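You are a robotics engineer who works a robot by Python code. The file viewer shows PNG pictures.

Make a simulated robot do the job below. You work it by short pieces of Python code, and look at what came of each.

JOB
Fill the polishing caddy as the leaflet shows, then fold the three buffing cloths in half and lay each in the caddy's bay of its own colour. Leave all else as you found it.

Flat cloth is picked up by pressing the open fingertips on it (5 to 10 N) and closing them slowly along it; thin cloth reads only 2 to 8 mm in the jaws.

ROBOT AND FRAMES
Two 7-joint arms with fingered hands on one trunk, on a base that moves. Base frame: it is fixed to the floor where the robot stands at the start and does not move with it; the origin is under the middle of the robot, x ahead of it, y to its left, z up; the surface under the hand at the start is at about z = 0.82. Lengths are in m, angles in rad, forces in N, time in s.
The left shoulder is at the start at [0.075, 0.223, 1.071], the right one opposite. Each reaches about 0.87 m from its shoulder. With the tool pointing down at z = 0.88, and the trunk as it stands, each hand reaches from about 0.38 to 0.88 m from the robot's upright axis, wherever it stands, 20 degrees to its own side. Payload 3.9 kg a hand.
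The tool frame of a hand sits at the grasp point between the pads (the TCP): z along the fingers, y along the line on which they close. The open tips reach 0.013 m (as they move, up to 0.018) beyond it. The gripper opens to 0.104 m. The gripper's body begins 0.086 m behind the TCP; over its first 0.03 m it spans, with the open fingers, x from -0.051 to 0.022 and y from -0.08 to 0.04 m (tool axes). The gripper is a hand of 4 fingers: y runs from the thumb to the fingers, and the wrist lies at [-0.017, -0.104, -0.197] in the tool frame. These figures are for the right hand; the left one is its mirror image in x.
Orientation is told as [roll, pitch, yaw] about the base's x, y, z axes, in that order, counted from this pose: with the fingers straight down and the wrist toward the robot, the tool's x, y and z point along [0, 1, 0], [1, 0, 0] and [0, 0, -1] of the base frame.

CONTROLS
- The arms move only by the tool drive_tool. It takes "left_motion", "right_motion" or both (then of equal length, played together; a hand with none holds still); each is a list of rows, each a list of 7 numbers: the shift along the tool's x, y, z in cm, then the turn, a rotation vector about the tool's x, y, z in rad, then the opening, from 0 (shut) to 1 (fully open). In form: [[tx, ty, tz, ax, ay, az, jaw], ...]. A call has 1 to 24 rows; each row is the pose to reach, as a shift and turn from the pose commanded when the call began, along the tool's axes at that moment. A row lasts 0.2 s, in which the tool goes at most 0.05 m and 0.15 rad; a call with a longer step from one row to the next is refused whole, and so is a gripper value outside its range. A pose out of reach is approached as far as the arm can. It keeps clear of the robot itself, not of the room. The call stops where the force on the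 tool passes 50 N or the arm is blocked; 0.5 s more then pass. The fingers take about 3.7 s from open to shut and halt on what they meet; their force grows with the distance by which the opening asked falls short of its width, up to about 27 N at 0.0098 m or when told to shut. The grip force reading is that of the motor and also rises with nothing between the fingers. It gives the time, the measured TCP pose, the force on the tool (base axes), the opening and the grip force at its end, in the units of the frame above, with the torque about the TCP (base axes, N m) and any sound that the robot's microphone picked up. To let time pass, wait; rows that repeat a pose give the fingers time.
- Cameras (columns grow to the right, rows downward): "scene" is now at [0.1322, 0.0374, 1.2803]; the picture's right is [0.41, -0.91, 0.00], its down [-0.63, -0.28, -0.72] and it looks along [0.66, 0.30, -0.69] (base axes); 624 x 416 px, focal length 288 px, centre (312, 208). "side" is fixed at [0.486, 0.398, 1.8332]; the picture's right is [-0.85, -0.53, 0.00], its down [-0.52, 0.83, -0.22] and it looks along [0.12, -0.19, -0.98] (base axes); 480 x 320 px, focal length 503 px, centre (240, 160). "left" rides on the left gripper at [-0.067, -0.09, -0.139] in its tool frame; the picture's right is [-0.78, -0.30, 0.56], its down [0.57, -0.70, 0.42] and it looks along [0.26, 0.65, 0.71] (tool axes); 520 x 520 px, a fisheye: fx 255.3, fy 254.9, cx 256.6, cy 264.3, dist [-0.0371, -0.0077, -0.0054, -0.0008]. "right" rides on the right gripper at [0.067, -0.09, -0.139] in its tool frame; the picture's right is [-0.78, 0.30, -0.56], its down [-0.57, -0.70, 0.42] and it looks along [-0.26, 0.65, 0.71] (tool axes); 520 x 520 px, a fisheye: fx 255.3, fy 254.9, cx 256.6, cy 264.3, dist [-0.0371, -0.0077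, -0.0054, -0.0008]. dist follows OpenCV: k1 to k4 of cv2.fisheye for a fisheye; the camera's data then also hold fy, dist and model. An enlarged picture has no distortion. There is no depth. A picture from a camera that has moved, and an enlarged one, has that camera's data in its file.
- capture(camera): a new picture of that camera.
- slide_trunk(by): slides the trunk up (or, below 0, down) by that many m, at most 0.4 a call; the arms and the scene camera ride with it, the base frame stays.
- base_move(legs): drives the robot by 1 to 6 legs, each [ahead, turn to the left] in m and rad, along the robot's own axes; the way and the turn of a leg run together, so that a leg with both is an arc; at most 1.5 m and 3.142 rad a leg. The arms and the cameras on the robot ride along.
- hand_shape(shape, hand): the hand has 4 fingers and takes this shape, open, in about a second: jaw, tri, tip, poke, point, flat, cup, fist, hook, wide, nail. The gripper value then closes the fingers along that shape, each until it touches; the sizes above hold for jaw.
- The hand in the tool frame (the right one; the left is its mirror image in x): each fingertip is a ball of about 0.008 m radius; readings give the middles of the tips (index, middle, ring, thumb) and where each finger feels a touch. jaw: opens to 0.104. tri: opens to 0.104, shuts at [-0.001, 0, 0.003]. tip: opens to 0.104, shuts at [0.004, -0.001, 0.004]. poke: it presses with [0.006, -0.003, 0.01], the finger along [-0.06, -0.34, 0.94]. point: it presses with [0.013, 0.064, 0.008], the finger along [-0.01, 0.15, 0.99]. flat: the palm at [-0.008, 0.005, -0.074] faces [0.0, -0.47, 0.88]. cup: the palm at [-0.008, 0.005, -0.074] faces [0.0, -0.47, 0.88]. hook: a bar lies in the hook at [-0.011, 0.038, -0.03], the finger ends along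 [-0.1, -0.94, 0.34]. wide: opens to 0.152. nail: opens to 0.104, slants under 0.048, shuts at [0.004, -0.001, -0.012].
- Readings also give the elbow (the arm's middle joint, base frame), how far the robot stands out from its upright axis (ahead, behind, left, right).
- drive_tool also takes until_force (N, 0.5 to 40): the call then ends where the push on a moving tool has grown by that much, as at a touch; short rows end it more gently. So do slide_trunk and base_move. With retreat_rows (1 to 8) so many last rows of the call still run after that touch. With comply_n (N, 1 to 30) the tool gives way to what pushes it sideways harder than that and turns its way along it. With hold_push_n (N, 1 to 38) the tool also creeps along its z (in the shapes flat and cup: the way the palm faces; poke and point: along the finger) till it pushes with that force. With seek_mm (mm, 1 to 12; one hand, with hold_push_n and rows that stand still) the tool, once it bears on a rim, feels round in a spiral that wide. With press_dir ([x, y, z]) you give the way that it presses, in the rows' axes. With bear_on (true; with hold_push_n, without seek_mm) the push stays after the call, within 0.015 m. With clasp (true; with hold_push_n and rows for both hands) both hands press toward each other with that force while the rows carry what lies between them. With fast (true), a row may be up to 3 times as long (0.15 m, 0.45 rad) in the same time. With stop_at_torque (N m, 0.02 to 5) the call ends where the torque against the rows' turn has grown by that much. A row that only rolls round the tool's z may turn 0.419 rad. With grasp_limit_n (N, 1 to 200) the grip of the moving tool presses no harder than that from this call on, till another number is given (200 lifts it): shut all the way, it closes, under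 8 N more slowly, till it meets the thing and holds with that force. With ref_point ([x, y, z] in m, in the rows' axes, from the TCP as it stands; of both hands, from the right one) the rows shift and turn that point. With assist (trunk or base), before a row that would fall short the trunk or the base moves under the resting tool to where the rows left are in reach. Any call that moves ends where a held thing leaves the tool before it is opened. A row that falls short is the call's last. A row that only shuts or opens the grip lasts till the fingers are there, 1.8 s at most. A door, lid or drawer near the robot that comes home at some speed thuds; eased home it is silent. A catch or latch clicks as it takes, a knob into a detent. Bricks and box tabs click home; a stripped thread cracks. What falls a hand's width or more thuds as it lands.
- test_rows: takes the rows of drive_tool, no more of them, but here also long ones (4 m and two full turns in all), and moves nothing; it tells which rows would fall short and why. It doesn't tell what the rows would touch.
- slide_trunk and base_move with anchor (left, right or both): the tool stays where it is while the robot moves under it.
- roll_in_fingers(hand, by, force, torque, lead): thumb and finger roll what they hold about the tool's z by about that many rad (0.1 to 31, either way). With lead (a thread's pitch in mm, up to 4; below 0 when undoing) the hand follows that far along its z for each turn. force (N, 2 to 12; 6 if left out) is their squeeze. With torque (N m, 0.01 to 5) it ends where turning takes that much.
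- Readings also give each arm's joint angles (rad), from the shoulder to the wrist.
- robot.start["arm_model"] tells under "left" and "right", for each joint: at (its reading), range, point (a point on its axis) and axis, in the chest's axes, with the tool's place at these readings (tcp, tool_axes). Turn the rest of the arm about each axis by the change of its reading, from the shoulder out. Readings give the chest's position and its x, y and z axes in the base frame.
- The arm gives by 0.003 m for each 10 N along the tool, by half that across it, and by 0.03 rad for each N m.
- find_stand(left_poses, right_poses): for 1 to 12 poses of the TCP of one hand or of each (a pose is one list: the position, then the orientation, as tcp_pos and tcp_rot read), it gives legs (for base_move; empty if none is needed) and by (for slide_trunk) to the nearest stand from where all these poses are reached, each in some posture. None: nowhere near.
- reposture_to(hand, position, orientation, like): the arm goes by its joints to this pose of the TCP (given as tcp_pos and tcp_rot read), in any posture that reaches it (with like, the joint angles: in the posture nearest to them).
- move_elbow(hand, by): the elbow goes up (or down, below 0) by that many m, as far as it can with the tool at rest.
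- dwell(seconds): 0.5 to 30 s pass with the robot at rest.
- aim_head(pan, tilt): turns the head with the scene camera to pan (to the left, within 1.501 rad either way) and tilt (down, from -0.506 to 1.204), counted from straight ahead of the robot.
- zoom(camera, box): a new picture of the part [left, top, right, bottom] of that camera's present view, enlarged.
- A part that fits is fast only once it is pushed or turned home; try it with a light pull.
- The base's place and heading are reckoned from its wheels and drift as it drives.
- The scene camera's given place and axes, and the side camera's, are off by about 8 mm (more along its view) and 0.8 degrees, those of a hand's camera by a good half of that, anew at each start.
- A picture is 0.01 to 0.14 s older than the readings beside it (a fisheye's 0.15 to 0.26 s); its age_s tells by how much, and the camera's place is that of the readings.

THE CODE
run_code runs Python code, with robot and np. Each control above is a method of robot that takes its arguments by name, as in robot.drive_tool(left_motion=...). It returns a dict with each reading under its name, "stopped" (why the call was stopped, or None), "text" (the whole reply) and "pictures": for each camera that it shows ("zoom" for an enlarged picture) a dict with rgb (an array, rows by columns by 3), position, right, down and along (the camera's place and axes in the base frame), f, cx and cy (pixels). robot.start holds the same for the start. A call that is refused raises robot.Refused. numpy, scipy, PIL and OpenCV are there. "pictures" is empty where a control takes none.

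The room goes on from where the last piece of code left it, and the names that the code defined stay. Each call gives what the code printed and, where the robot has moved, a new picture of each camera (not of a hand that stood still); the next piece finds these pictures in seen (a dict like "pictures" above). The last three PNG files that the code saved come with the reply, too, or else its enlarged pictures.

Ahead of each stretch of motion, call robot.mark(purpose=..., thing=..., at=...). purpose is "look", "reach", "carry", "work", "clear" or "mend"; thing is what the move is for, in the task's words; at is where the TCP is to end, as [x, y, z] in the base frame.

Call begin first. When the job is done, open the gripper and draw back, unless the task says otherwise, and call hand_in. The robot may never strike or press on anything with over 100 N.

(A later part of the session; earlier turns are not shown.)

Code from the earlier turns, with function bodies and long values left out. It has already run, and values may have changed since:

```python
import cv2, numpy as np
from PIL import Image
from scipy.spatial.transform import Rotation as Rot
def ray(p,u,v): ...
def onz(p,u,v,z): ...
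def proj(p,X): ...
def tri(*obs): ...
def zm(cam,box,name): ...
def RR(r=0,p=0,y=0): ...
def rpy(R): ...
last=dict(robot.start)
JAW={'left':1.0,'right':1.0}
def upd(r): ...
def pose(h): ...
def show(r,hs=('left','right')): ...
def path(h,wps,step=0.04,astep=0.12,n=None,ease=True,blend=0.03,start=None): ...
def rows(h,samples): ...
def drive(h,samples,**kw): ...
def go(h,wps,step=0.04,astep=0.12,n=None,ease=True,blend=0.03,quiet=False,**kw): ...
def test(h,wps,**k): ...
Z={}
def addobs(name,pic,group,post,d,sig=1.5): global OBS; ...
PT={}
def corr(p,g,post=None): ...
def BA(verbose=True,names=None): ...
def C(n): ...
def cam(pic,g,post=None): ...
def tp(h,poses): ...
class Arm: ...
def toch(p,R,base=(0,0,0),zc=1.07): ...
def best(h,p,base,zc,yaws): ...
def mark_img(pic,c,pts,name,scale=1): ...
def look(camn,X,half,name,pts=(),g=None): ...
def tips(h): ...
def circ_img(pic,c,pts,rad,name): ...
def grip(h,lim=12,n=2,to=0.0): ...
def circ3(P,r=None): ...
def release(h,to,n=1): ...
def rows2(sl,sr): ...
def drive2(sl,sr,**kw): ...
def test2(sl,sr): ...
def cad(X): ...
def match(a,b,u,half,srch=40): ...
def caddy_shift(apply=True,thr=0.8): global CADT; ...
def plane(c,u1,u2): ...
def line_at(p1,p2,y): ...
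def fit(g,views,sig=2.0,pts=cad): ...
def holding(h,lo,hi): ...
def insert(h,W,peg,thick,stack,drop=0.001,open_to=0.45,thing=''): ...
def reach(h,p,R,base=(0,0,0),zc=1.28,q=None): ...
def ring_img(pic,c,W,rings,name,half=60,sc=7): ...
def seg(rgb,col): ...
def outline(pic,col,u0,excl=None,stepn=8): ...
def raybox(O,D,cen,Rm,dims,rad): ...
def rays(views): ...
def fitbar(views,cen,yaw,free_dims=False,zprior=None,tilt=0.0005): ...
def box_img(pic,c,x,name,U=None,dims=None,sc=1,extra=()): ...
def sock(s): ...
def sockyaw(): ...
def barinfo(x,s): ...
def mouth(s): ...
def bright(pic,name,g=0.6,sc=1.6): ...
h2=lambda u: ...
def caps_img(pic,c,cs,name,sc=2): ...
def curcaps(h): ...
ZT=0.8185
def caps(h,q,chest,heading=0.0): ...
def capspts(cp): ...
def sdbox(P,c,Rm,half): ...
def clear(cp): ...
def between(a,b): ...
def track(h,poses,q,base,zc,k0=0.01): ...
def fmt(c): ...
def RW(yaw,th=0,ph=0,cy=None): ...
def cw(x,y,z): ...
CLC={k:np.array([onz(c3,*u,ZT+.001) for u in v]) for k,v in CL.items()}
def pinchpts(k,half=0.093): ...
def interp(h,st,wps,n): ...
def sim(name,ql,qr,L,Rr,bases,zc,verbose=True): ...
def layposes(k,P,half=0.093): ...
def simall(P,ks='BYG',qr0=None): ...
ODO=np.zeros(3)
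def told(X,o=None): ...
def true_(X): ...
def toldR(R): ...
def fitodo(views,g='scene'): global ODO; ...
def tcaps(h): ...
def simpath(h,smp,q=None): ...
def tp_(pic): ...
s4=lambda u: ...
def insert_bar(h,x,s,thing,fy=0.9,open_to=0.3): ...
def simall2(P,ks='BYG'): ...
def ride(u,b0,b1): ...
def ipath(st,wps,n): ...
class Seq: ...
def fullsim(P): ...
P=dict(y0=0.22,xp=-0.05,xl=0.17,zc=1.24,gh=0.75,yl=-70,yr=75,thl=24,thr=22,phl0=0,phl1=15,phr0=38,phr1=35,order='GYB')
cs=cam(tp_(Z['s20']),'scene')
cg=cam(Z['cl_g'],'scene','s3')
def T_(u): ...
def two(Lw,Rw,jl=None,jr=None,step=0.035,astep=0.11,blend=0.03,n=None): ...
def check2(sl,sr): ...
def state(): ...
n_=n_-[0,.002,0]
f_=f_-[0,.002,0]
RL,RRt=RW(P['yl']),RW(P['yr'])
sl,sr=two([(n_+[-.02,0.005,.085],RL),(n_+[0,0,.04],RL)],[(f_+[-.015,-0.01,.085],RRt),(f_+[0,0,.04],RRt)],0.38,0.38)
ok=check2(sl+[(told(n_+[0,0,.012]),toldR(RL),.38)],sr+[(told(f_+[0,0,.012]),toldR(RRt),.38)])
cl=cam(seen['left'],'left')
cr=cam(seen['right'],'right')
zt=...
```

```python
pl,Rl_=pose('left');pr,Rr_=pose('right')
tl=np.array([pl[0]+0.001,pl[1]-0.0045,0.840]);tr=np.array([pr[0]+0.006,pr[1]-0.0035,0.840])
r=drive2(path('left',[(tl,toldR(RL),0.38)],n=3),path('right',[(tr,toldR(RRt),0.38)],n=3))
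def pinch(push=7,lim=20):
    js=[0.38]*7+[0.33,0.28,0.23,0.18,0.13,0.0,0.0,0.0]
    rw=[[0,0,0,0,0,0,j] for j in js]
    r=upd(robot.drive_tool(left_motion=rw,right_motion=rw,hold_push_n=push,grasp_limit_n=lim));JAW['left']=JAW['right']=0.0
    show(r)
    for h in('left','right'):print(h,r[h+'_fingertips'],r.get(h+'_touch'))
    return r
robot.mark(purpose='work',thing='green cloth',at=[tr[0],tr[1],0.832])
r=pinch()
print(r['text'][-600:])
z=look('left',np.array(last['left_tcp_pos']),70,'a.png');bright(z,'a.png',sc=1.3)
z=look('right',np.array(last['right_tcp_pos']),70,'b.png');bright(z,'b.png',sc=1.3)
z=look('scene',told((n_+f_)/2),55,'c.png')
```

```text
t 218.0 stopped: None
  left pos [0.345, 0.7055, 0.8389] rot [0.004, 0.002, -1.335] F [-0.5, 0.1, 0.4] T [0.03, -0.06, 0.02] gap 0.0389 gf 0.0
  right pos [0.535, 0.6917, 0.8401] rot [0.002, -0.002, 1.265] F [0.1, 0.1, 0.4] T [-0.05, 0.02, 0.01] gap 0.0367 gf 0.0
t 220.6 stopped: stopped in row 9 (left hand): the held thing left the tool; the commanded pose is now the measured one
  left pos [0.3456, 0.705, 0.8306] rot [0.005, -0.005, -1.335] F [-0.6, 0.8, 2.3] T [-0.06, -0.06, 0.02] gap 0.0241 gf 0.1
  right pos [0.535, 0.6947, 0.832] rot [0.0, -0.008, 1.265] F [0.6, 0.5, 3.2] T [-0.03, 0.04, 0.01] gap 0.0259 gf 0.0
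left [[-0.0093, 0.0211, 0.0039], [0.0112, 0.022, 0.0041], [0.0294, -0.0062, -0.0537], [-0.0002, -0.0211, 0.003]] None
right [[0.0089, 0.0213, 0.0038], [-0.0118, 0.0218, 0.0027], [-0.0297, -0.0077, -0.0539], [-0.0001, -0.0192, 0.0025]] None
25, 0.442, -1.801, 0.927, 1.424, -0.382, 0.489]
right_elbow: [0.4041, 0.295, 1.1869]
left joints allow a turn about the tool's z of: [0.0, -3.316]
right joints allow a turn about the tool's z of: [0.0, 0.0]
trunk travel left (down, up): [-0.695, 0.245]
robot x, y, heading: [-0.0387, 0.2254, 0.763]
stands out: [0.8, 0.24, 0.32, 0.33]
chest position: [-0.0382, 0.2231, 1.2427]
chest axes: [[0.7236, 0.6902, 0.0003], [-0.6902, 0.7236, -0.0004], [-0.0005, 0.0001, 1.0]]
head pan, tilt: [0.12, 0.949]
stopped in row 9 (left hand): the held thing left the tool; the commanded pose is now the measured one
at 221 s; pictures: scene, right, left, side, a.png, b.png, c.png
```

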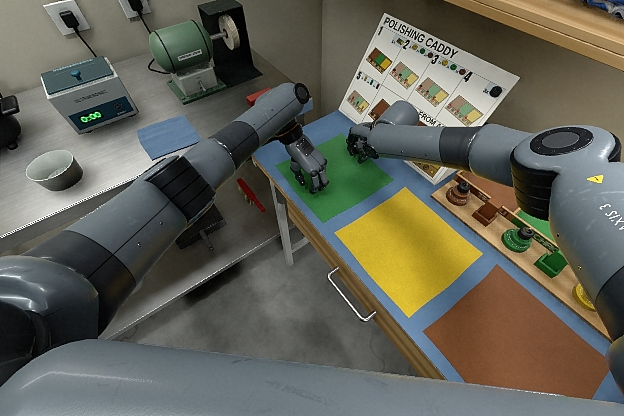

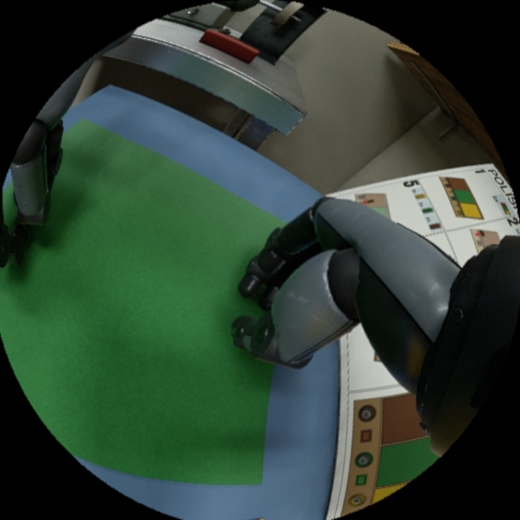

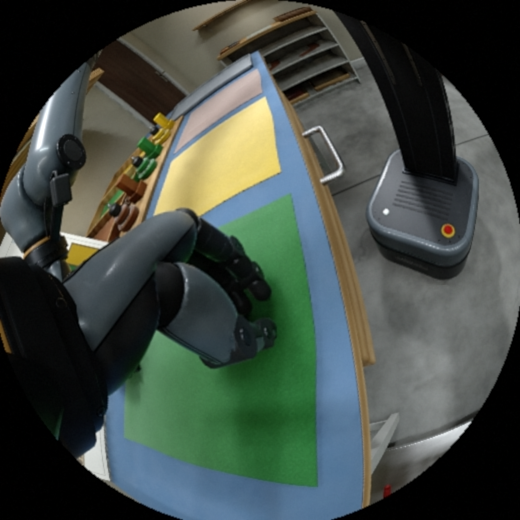

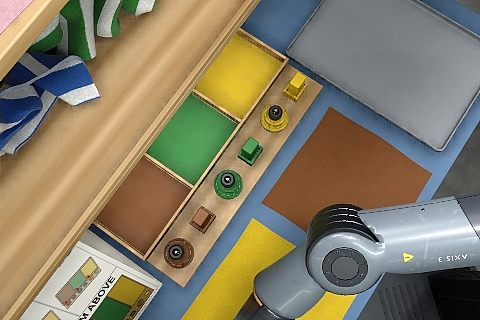

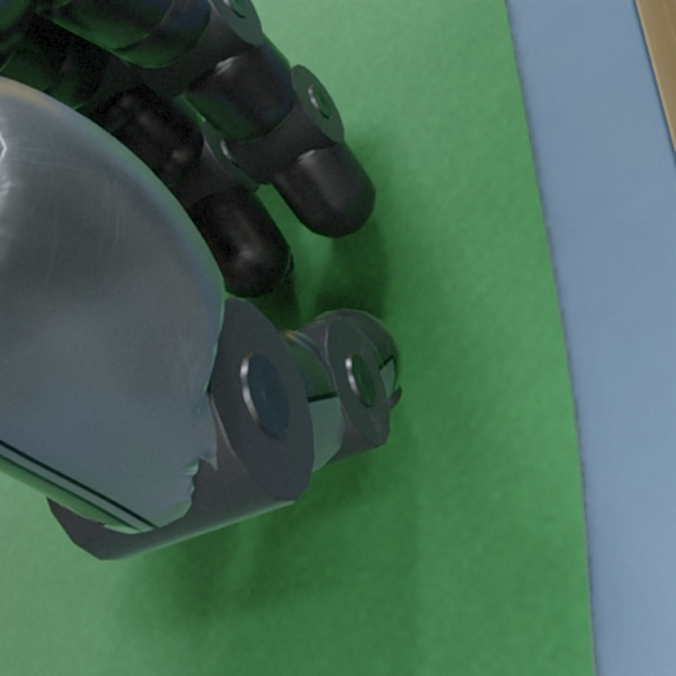

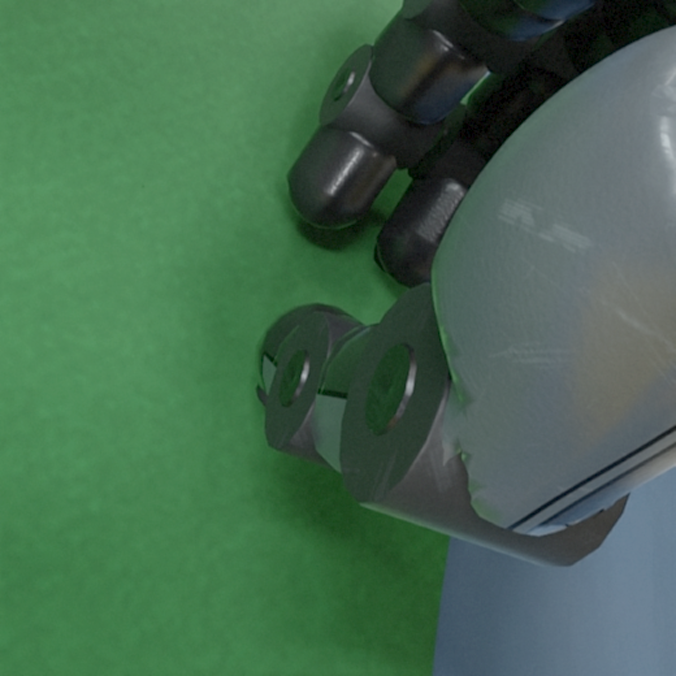

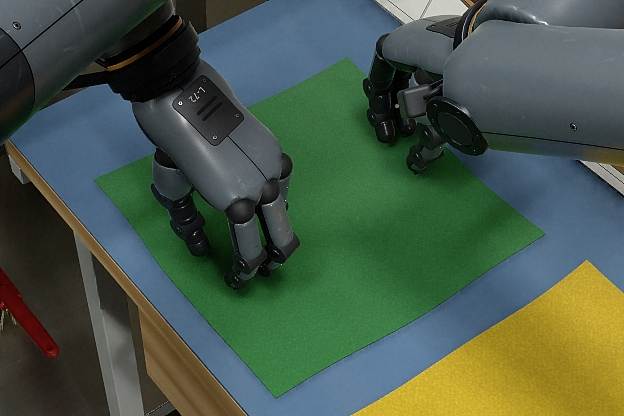

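```python
cs=cam(tp_(z),'scene');zt=ZT+.001
print('now',[np.round(onz(cs,*u,zt)[:2],4) for u in[(346,58),(546,234),(276,398),(94,179)]]);print('was',np.round(CLC['G'][:,:2],4))
z2=robot.zoom(camera='scene',box=[290,160,340,200])['pictures']['zoom'];bright(z2,'a.png',sc=1.5)
z3=look('right',np.array(last['left_tcp_pos']),40,'b.png');bright(z3,'b.png',sc=1.5)
print(r['text'])
```

```text
now [array([0.5595, 0.8224]), array([0.5416, 0.5818]), array([0.2926, 0.6   ]), array([0.3132, 0.8442])]
was [[0.5557 0.8322]
 [0.5409 0.582 ]
 [0.292  0.5949]
 [0.3108 0.8466]]
t: 220.6
left_tcp_pos: [0.3456, 0.705, 0.8306]
left_tcp_rot: [0.005, -0.005, -1.335]
left_force: [-0.6, 0.8, 2.3]
left_mean force: [0.05, -0.36, 3.86]
left_ft_torque: [-0.06, -0.06, 0.02]
left_finger_gap: 0.0241
left_grasp_force: 0.1
left_shape: tri
left_fingertips: [[-0.0093, 0.0211, 0.0039], [0.0112, 0.022, 0.0041], [0.0294, -0.0062, -0.0537], [-0.0002, -0.0211, 0.003]]
left_joint angles: [1.002, 0.288, -0.668, 0.721, 1.464, -1.557, -1.71]
left_elbow: [0.0449, 0.633, 1.1149]
right_tcp_pos: [0.535, 0.6947, 0.832]
right_tcp_rot: [0.0, -0.008, 1.265]
right_force: [0.6, 0.5, 3.2]
right_mean force: [0.47, 0.5, 3.51]
right_ft_torque: [-0.03, 0.04, 0.01]
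right_finger_gap: 0.0259
right_grasp_force: 0.0
right_shape: tri
right_fingertips: [[0.0089, 0.0213, 0.0038], [-0.0118, 0.0218, 0.0027], [-0.0297, -0.0077, -0.0539], [-0.0001, -0.0192, 0.0025]]
right_joint angles: [1.325, 0.442, -1.801, 0.927, 1.424, -0.382, 0.489]
right_elbow: [0.4041, 0.295, 1.1869]
left joints allow a turn about the tool's z of: [0.0, -3.316]
right joints allow a turn about the tool's z of: [0.0, 0.0]
trunk travel left (down, up): [-0.695, 0.245]
robot x, y, heading: [-0.0387, 0.2254, 0.763]
stands out: [0.8, 0.24, 0.32, 0.33]
chest position: [-0.0382, 0.2231, 1.2427]
chest axes: [[0.7236, 0.6902, 0.0003], [-0.6902, 0.7236, -0.0004], [-0.0005, 0.0001, 1.0]]
head pan, tilt: [0.12, 0.949]
stopped in row 9 (left hand): the held thing left the tool; the commanded pose is now the measured one
at 221 s; pictures: a.png, b.png
```

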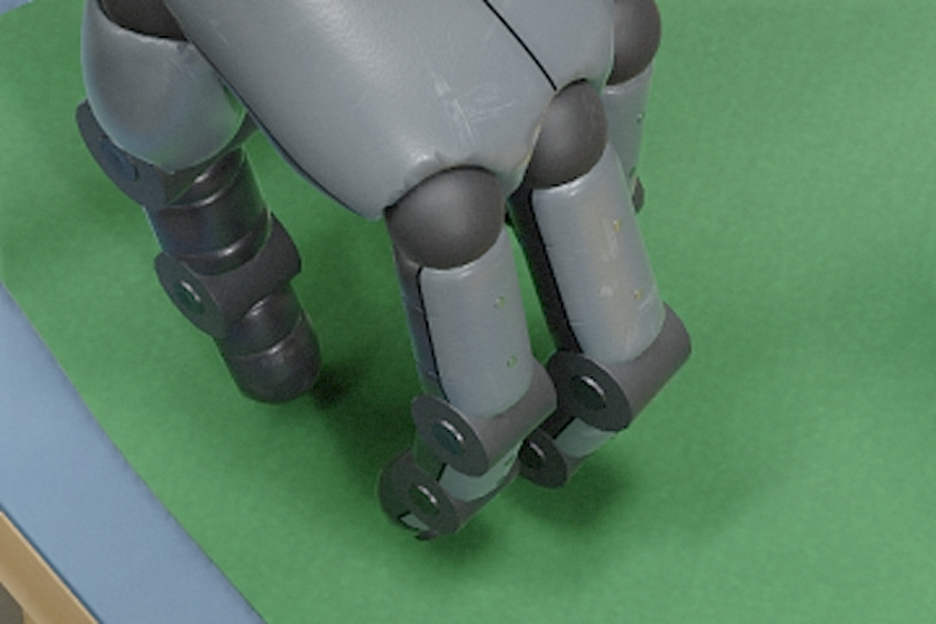

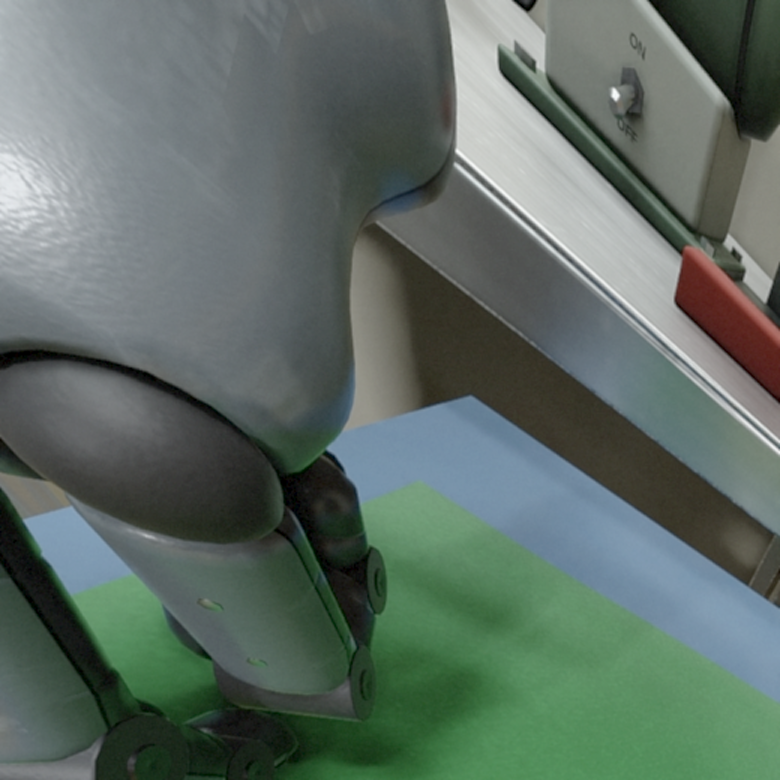

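```python
pl_=robot.capture(camera='left')['pictures']['left'];pr_=robot.capture(camera='right')['pictures']['right']
cl2=cam(pl_,'left');cr2=cam(pr_,'right');zt=0.8205
for nm,c0,u0,c1,u1 in[('NR',cl,(298.5,207),cl2,(290.5,194)),('NL',cl,(330,470),cl2,(317.5,486)),('FL',cl,(142,441),cl2,(125,438)),('FR',cr,(250.5,479),cr2,(262,484)),('NL',cr,(82,140),cr2,(85,120))]:
    print(nm,np.round((onz(c1,*u1,zt)-onz(c0,*u0,zt))*1000,1))
z=look('right',np.array(last['right_tcp_pos'])+[0.02,0,-.012],35,'a.png')
im=z['rgb'].astype(float);im=np.clip((im-im.mean((0,1)))*2.5+128,0,255).astype(np.uint8);Image.fromarray(im).save('a.png')
z=look('left',np.array(last['left_tcp_pos'])+[-0.02,0,-.012],45,'b.png')
im=z['rgb'].astype(float);im=np.clip((im-im.mean((0,1)))*2.5+128,0,255).astype(np.uint8);Image.fromarray(im).save('b.png')
```

```text
NR [-0.7  4.1  0. ]
NL [ 1.9 -0.2  0. ]
FL [ 3.1 -6.6  0. ]
FR [-0.9  3.6  0. ]
NL [4.9 0.6 0. ]
at 221 s; pictures: a.png, b.png
```

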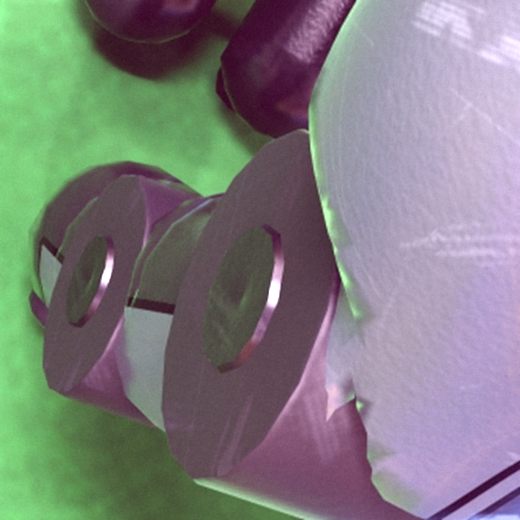

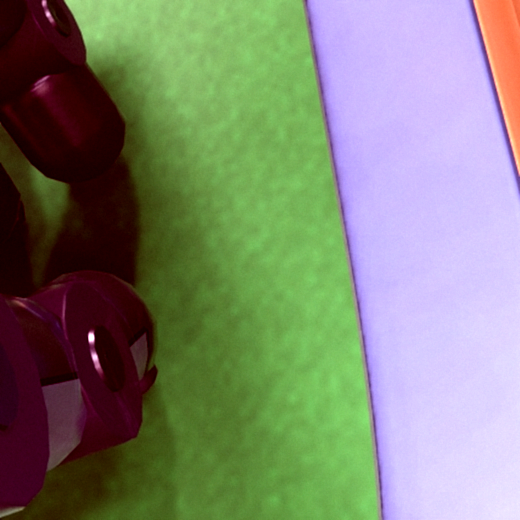

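```python
js=[0.23]*4+[0.0,0.0,0.0]
rw=[[0,0,0,0,0,0,j] for j in js]
r=upd(robot.drive_tool(left_motion=rw,right_motion=rw,hold_push_n=8,grasp_limit_n=200));JAW['left']=JAW['right']=0.0
show(r)
for h in('left','right'):print(h,r[h+'_fingertips'],r.get(h+'_touch'),r.get(h+'_mean force'))
z=look('left',np.array(last['left_tcp_pos']),70,'a.png');bright(z,'a.png',sc=1.3)
z=look('right',np.array(last['right_tcp_pos']),70,'b.png');bright(z,'b.png',sc=1.3)
z=look('scene',told((n_+f_)/2),55,'c.png')
```

```text
t 221.9 stopped: stopped in row 2 (right hand): the held thing left the tool; the commanded pose is now the measured one
  left pos [0.346, 0.7033, 0.8311] rot [0.005, -0.01, -1.337] F [-0.6, 0.1, 1.4] T [-0.02, -0.07, 0.05] gap 0.0241 gf 0.0
  right pos [0.5357, 0.6956, 0.8323] rot [0.0, -0.014, 1.266] F [-0.3, 0.1, 4.5] T [-0.04, -0.02, -0.02] gap 0.023 gf 0.1
left [[-0.0093, 0.0211, 0.0039], [0.0112, 0.0203, 0.0043], [0.0294, -0.0062, -0.0537], [-0.0002, -0.0211, 0.003]] [None, None, None, [-0.0036, -0.0244, 0.0126]] [-0.48, -1.1, 7.51]
right [[0.0091, 0.02, 0.0039], [-0.0114, 0.0197, 0.0041], [-0.0297, -0.0077, -0.0539], [0.0, -0.0198, 0.0033]] None [0.9, 1.01, 5.31]
at 222 s; pictures: scene, side, a.png, b.png, c.png
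```

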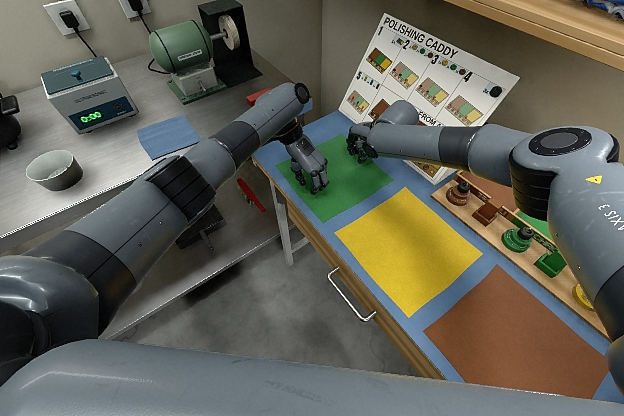

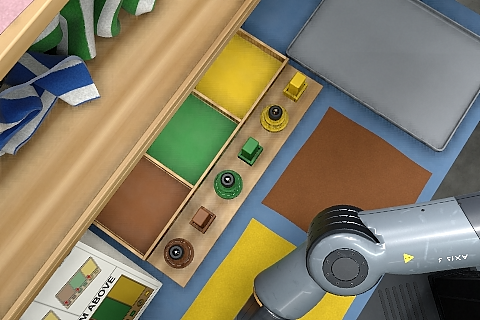

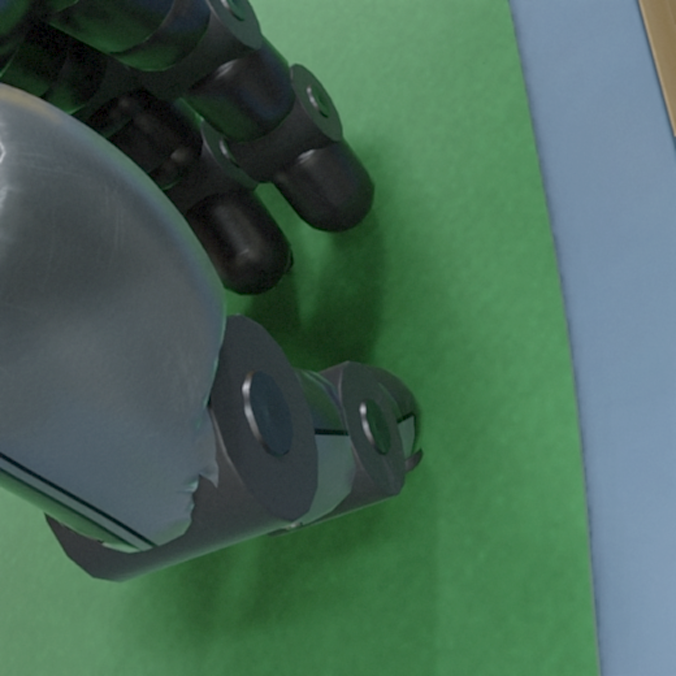

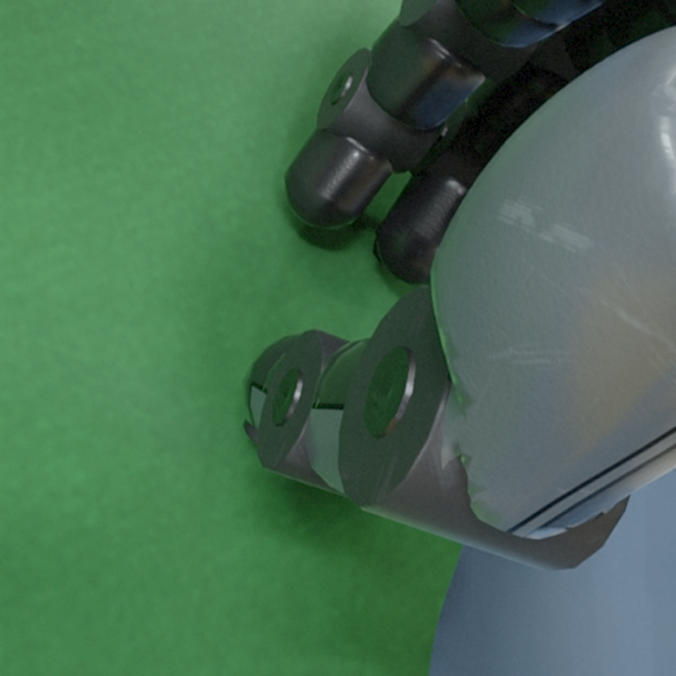

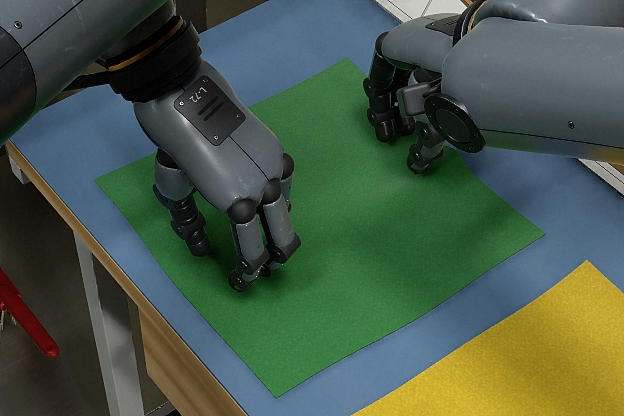

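```python
r=upd(robot.drive_tool(left_motion=[[0,0,0.17,0,0,0,0.0]]*7,right_motion=[[0,0,0.09,0,0,0,0.0]]*7));JAW['left']=JAW['right']=0.0
show(r)
for h in('left','right'):print(h,r[h+'_fingertips'],r.get(h+'_touch'),r.get(h+'_mean force'))
z=look('left',np.array(last['left_tcp_pos']),70,'a.png');bright(z,'a.png',sc=1.3)
z=look('right',np.array(last['right_tcp_pos']),70,'b.png');bright(z,'b.png',sc=1.3)
z=look('scene',told((n_+f_)/2),55,'c.png')
```

```text
t 223.9 stopped: None
  left pos [0.3463, 0.7028, 0.8309] rot [0.005, -0.01, -1.337] F [-1.1, -0.6, 4.9] T [-0.06, -0.04, 0.02] gap 0.0 gf 27.3
  right pos [0.5358, 0.6939, 0.8306] rot [0.0, -0.011, 1.265] F [-0.6, -1.0, 3.0] T [-0.06, 0.01, 0.01] gap 0.0 gf 27.1
left [[-0.0066, 0.007, 0.0041], [0.0116, -0.0011, 0.0034], [0.0304, -0.0074, -0.0582], [0.0002, 0.0003, 0.0027]] None [-1.71, -1.58, 5.25]
right [[0.0068, -0.0009, 0.0026], [-0.0103, -0.0041, -0.0005], [-0.0297, -0.0072, -0.0596], [-0.0014, -0.0078, 0.0013]] None [-0.6, -0.54, 5.06]
at 226 s; pictures: scene, right, left, side, a.png, b.png, c.png
```

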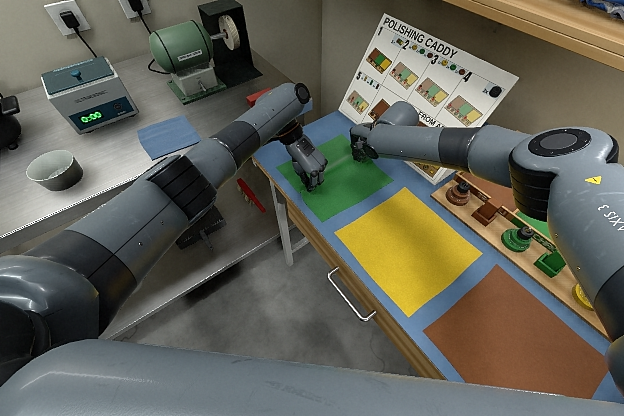

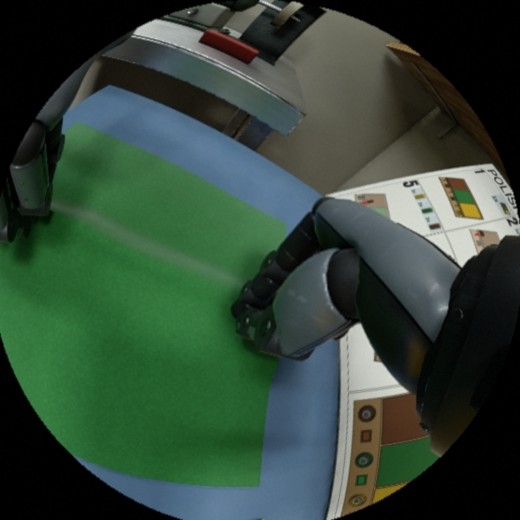

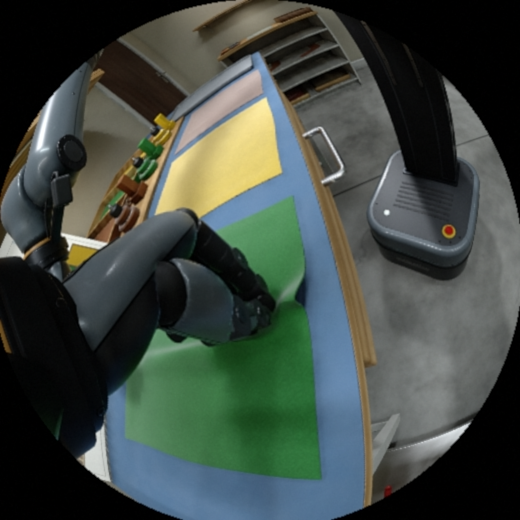

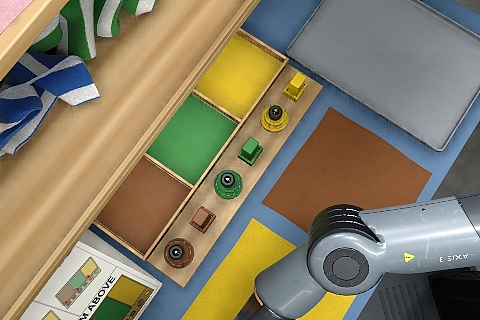

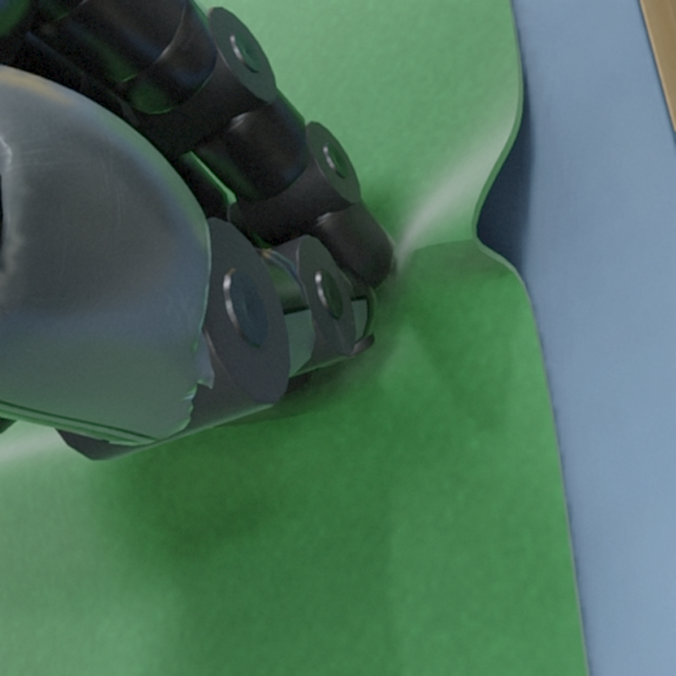

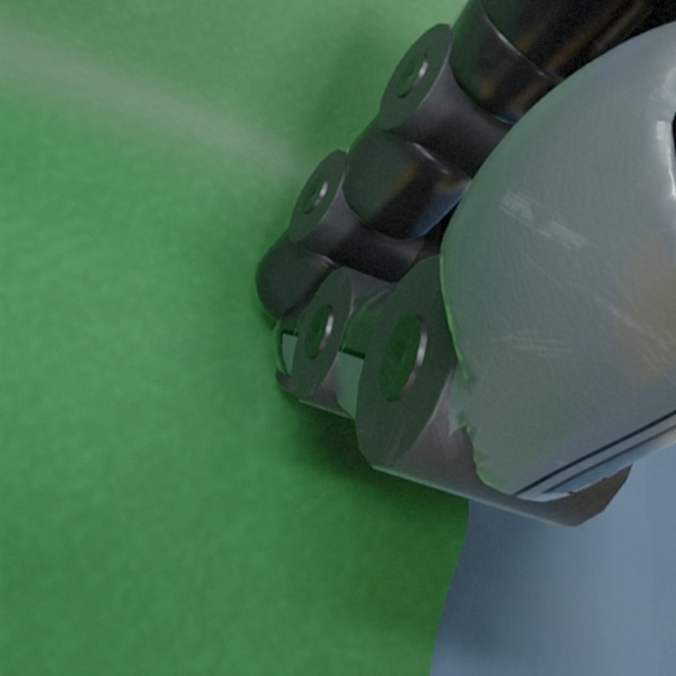

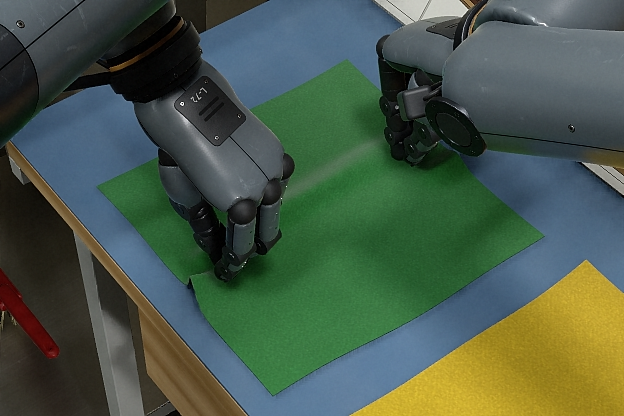

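```python
rw=[[0,0,-z,0,0,0,0.0] for z in(0.6,1.4,2.3,3.0)]
r=upd(robot.drive_tool(left_motion=rw,right_motion=rw));show(r)
for h in('left','right'):print(h,r[h+'_fingertips'],r.get(h+'_touch'))
z=look('left',np.array(last['left_tcp_pos']),70,'a.png');bright(z,'a.png',sc=1.3)
z=look('right',np.array(last['right_tcp_pos']),70,'b.png');bright(z,'b.png',sc=1.3)
z=look('scene',told((n_+f_)/2),55,'c.png')
```

```text
t 228.5 stopped: stopped in row 3 (right hand): the held thing left the tool; the commanded pose is now the measured one
  left pos [0.347, 0.7041, 0.8472] rot [0.005, -0.008, -1.335] F [-0.4, 0.1, 0.0] T [0.0, -0.05, 0.01] gap 0.0 gf 10.1
  right pos [0.5357, 0.6945, 0.847] rot [0.002, -0.011, 1.265] F [0.1, 0.2, 0.3] T [-0.05, 0.0, 0.0] gap 0.0 gf 18.5
left [[-0.0073, 0.0077, 0.0041], [0.0111, 0.0006, 0.0029], [0.0302, -0.004, -0.064], [-0.0003, -0.0015, 0.0022]] None
right [[0.0073, 0.0001, 0.0028], [-0.0105, -0.0043, 0.0011], [-0.0303, -0.0044, -0.0654], [-0.0012, -0.0073, 0.0014]] None
at 229 s; pictures: scene, right, left, side, a.png, b.png, c.png
```

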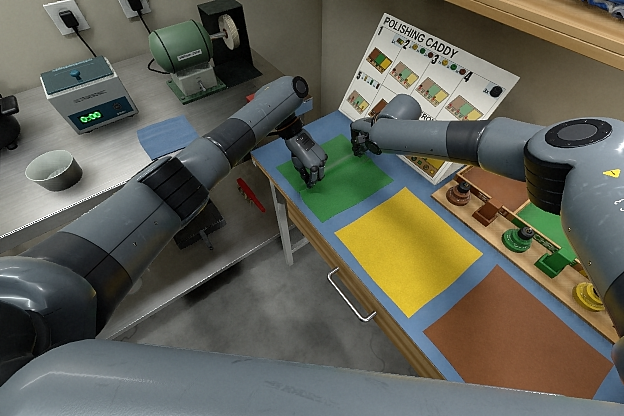

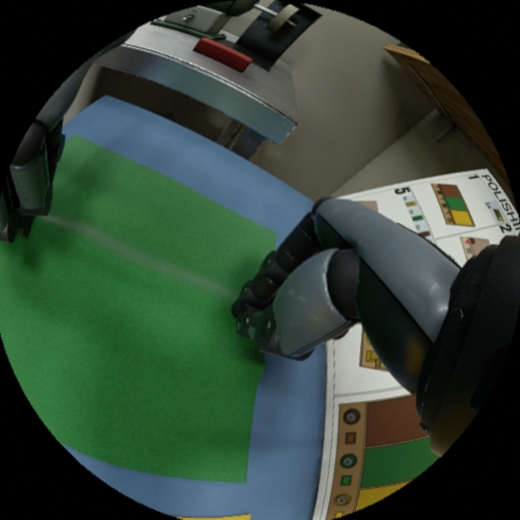

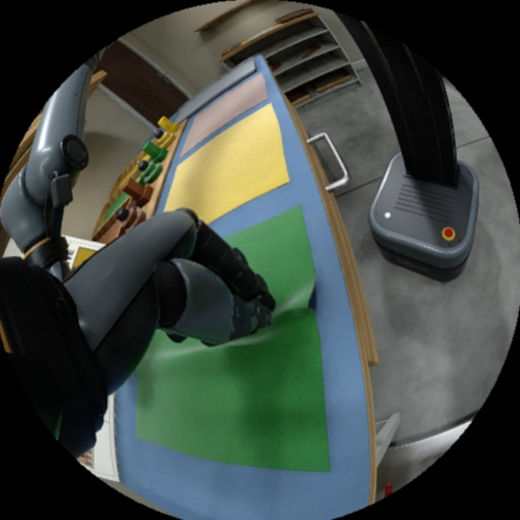

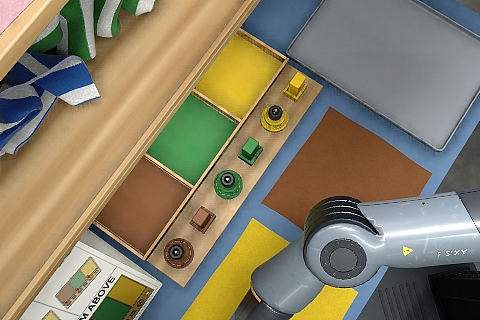

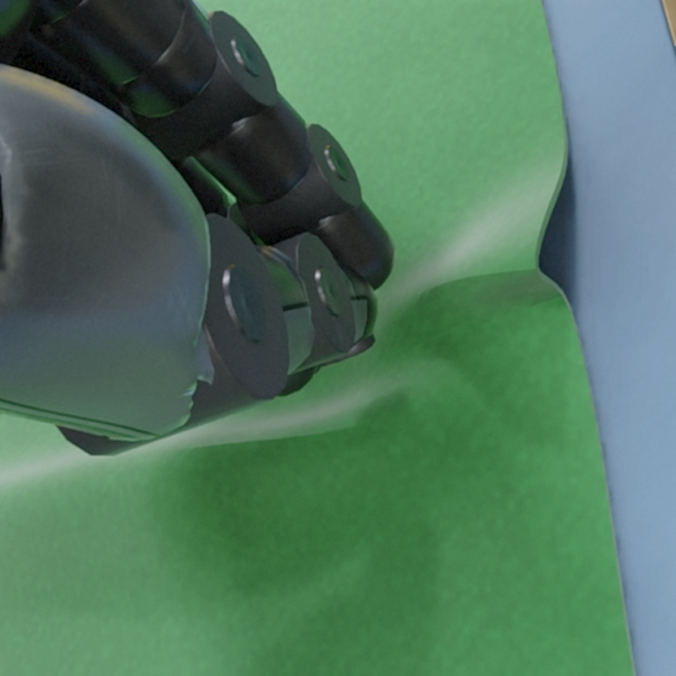

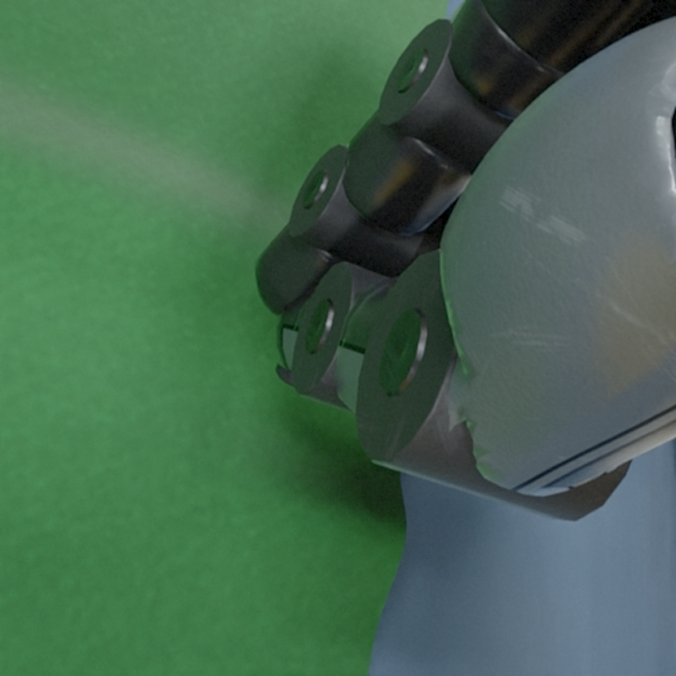

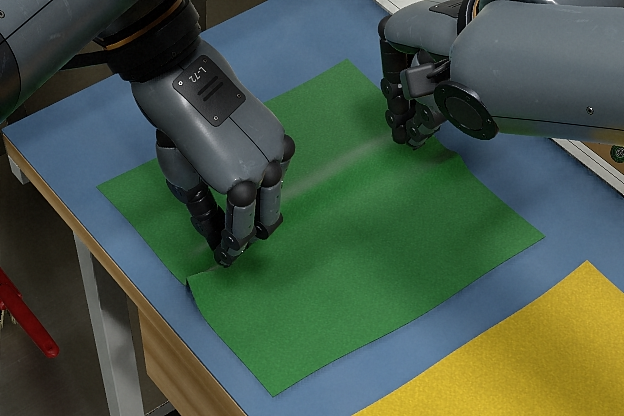

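```python
cs=cam(tp_(z),'scene');zt=ZT+.001
now=np.array([onz(cs,*u,zt) for u in[(347,59),(546,237),(272,396),(97,186)]])
print('now',np.round(now[:,:2],4));print('was',np.round(CLC['G'][:,:2],4))
print('ridge near end',onz(cs,187,280,0.832),'far bump',onz(cs,460,155,0.826),'ridge',onz(cs,335,168,0.832))
print(true_(pose('left')[0]),true_(pose('right')[0]))
z2=robot.zoom(camera='scene',box=[285,160,335,200])['pictures']['zoom'];bright(z2,'a.png',sc=1.5)
z2=robot.zoom(camera='scene',box=[340,130,390,170])['pictures']['zoom'];bright(z2,'b.png',sc=1.5)
```

```text
now [[0.5596 0.8204]
 [0.5397 0.5796]
 [0.2922 0.6029]
 [0.3114 0.8364]]
was [[0.5557 0.8322]
 [0.5409 0.582 ]
 [0.292  0.5949]
 [0.3108 0.8466]]
ridge near end [0.3031 0.71   0.832 ] far bump [0.5463 0.6759 0.826 ] ridge [0.4577 0.724  0.832 ]
[0.3356 0.7116 0.8472] [0.5244 0.7051 0.847 ]
at 229 s; pictures: a.png, b.png
```

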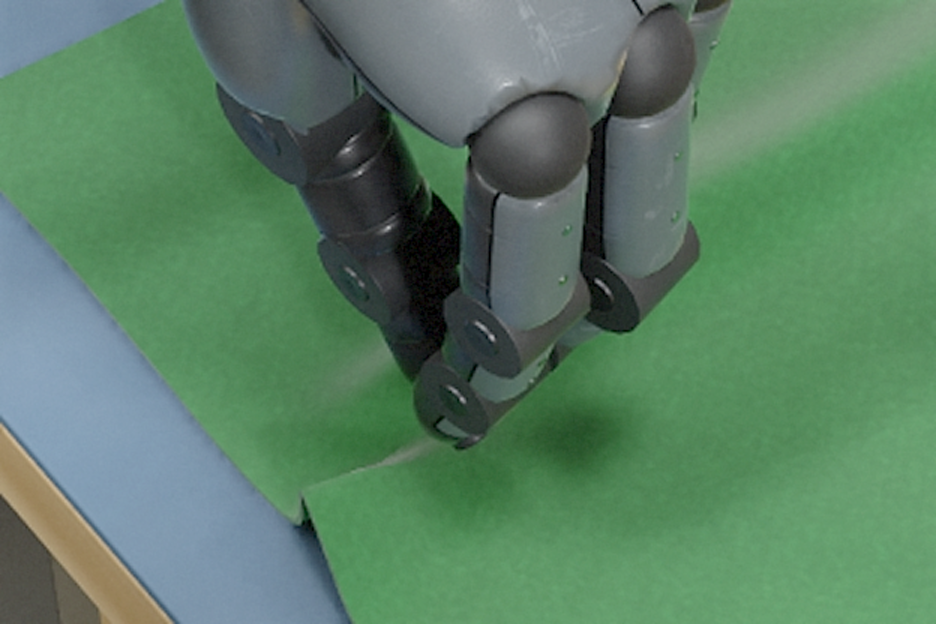

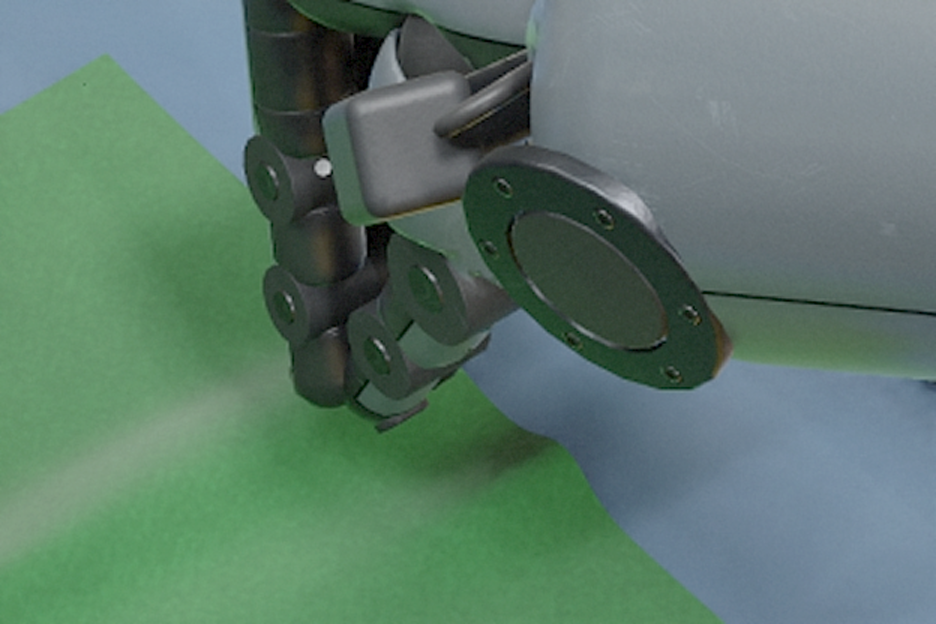

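```python
robot.mark(purpose='mend',thing='green cloth',at=told([0.519,0.7025,0.832]).tolist())
RL,RRt=RW(-80),RW(82)
tl=told([0.335,0.7165,0.839])+[0.001,-0.004,0];tr=told([0.517,0.7025,0.840])+[0.006,-0.004,0]
def wide_in(tl,tr,j=0.76,n=15):
    S=[]
    for h,t,Rt in(('left',tl,toldR(RL)),('right',tr,toldR(RRt))):
        s=path(h,[(t+[0,0,0.02],Rt,j)],n=n-4);s=[(p,R,j) for p,R,_ in s]
        s+=path(h,[(t,Rt,j)],n=4,start=s[-1]);S.append(s)
    return S
sl,sr=wide_in(tl,tr)
assert check2(sl,sr)
r=drive2(sl,sr)
def pinch(push=8,j=0.76,nstill=7):
    rw=[[0,0,0,0,0,0,j]]*nstill+[[0,0,0,0,0,0,0.0]]*3
    r=upd(robot.drive_tool(left_motion=rw,right_motion=rw,hold_push_n=push));JAW['left']=JAW['right']=0.0
    show(r)
    for h in('left','right'):print(h,r[h+'_fingertips'],r.get(h+'_touch'),r.get(h+'_mean force'))
    return r
r=pinch()
def views(c):
    z=look('left',np.array(last['left_tcp_pos']),80,'a.png');bright(z,'a.png',sc=1.3)
    z=look('right',np.array(last['right_tcp_pos']),80,'b.png');bright(z,'b.png',sc=1.3)
    return look('scene',c,55,'c.png')
z=views(told((n_+f_)/2))
```

```text
model    err 0.000 0.000 marg 0.40 0.79 
      [ 1.13  0.26 -0.85  0.55  1.63 -1.58 -1.86] [ 1.26  0.49 -1.61  0.96  1.45 -0.47  0.23]
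15 every row is in reach
t 232.0 stopped: None
  left pos [0.3478, 0.7046, 0.8389] rot [-0.002, -0.003, -1.454] F [-0.4, 0.2, 0.1] T [0.0, -0.05, 0.02] gap 0.0767 gf 0.1
  right pos [0.534, 0.6881, 0.8404] rot [-0.002, -0.002, 1.365] F [0.2, 0.0, 0.1] T [0.0, 0.01, 0.02] gap 0.077 gf 0.0
t 233.7 stopped: None
  left pos [0.3476, 0.7032, 0.8302] rot [0.009, -0.004, -1.457] F [1.9, 1.7, 7.0] T [-0.28, -0.18, 0.13] gap 0.076 gf 0.1
  right pos [0.5347, 0.6884, 0.8316] rot [-0.007, -0.01, 1.365] F [0.5, -0.6, 7.7] T [0.01, -0.06, -0.01] gap 0.0788 gf 0.0
left [[-0.0112, 0.0467, 0.0047], [0.011, 0.0456, 0.0031], [0.0298, -0.0066, -0.0537], [0.0002, -0.0487, 0.0034]] None [0.84, 0.81, 3.38]
right [[0.0114, 0.0482, 0.0045], [-0.0115, 0.046, 0.0042], [-0.0295, -0.0067, -0.0539], [0.0, -0.0491, 0.0029]] None [0.2, -0.14, 3.84]
at 234 s; pictures: scene, right, left, side, a.png, b.png, c.png
```

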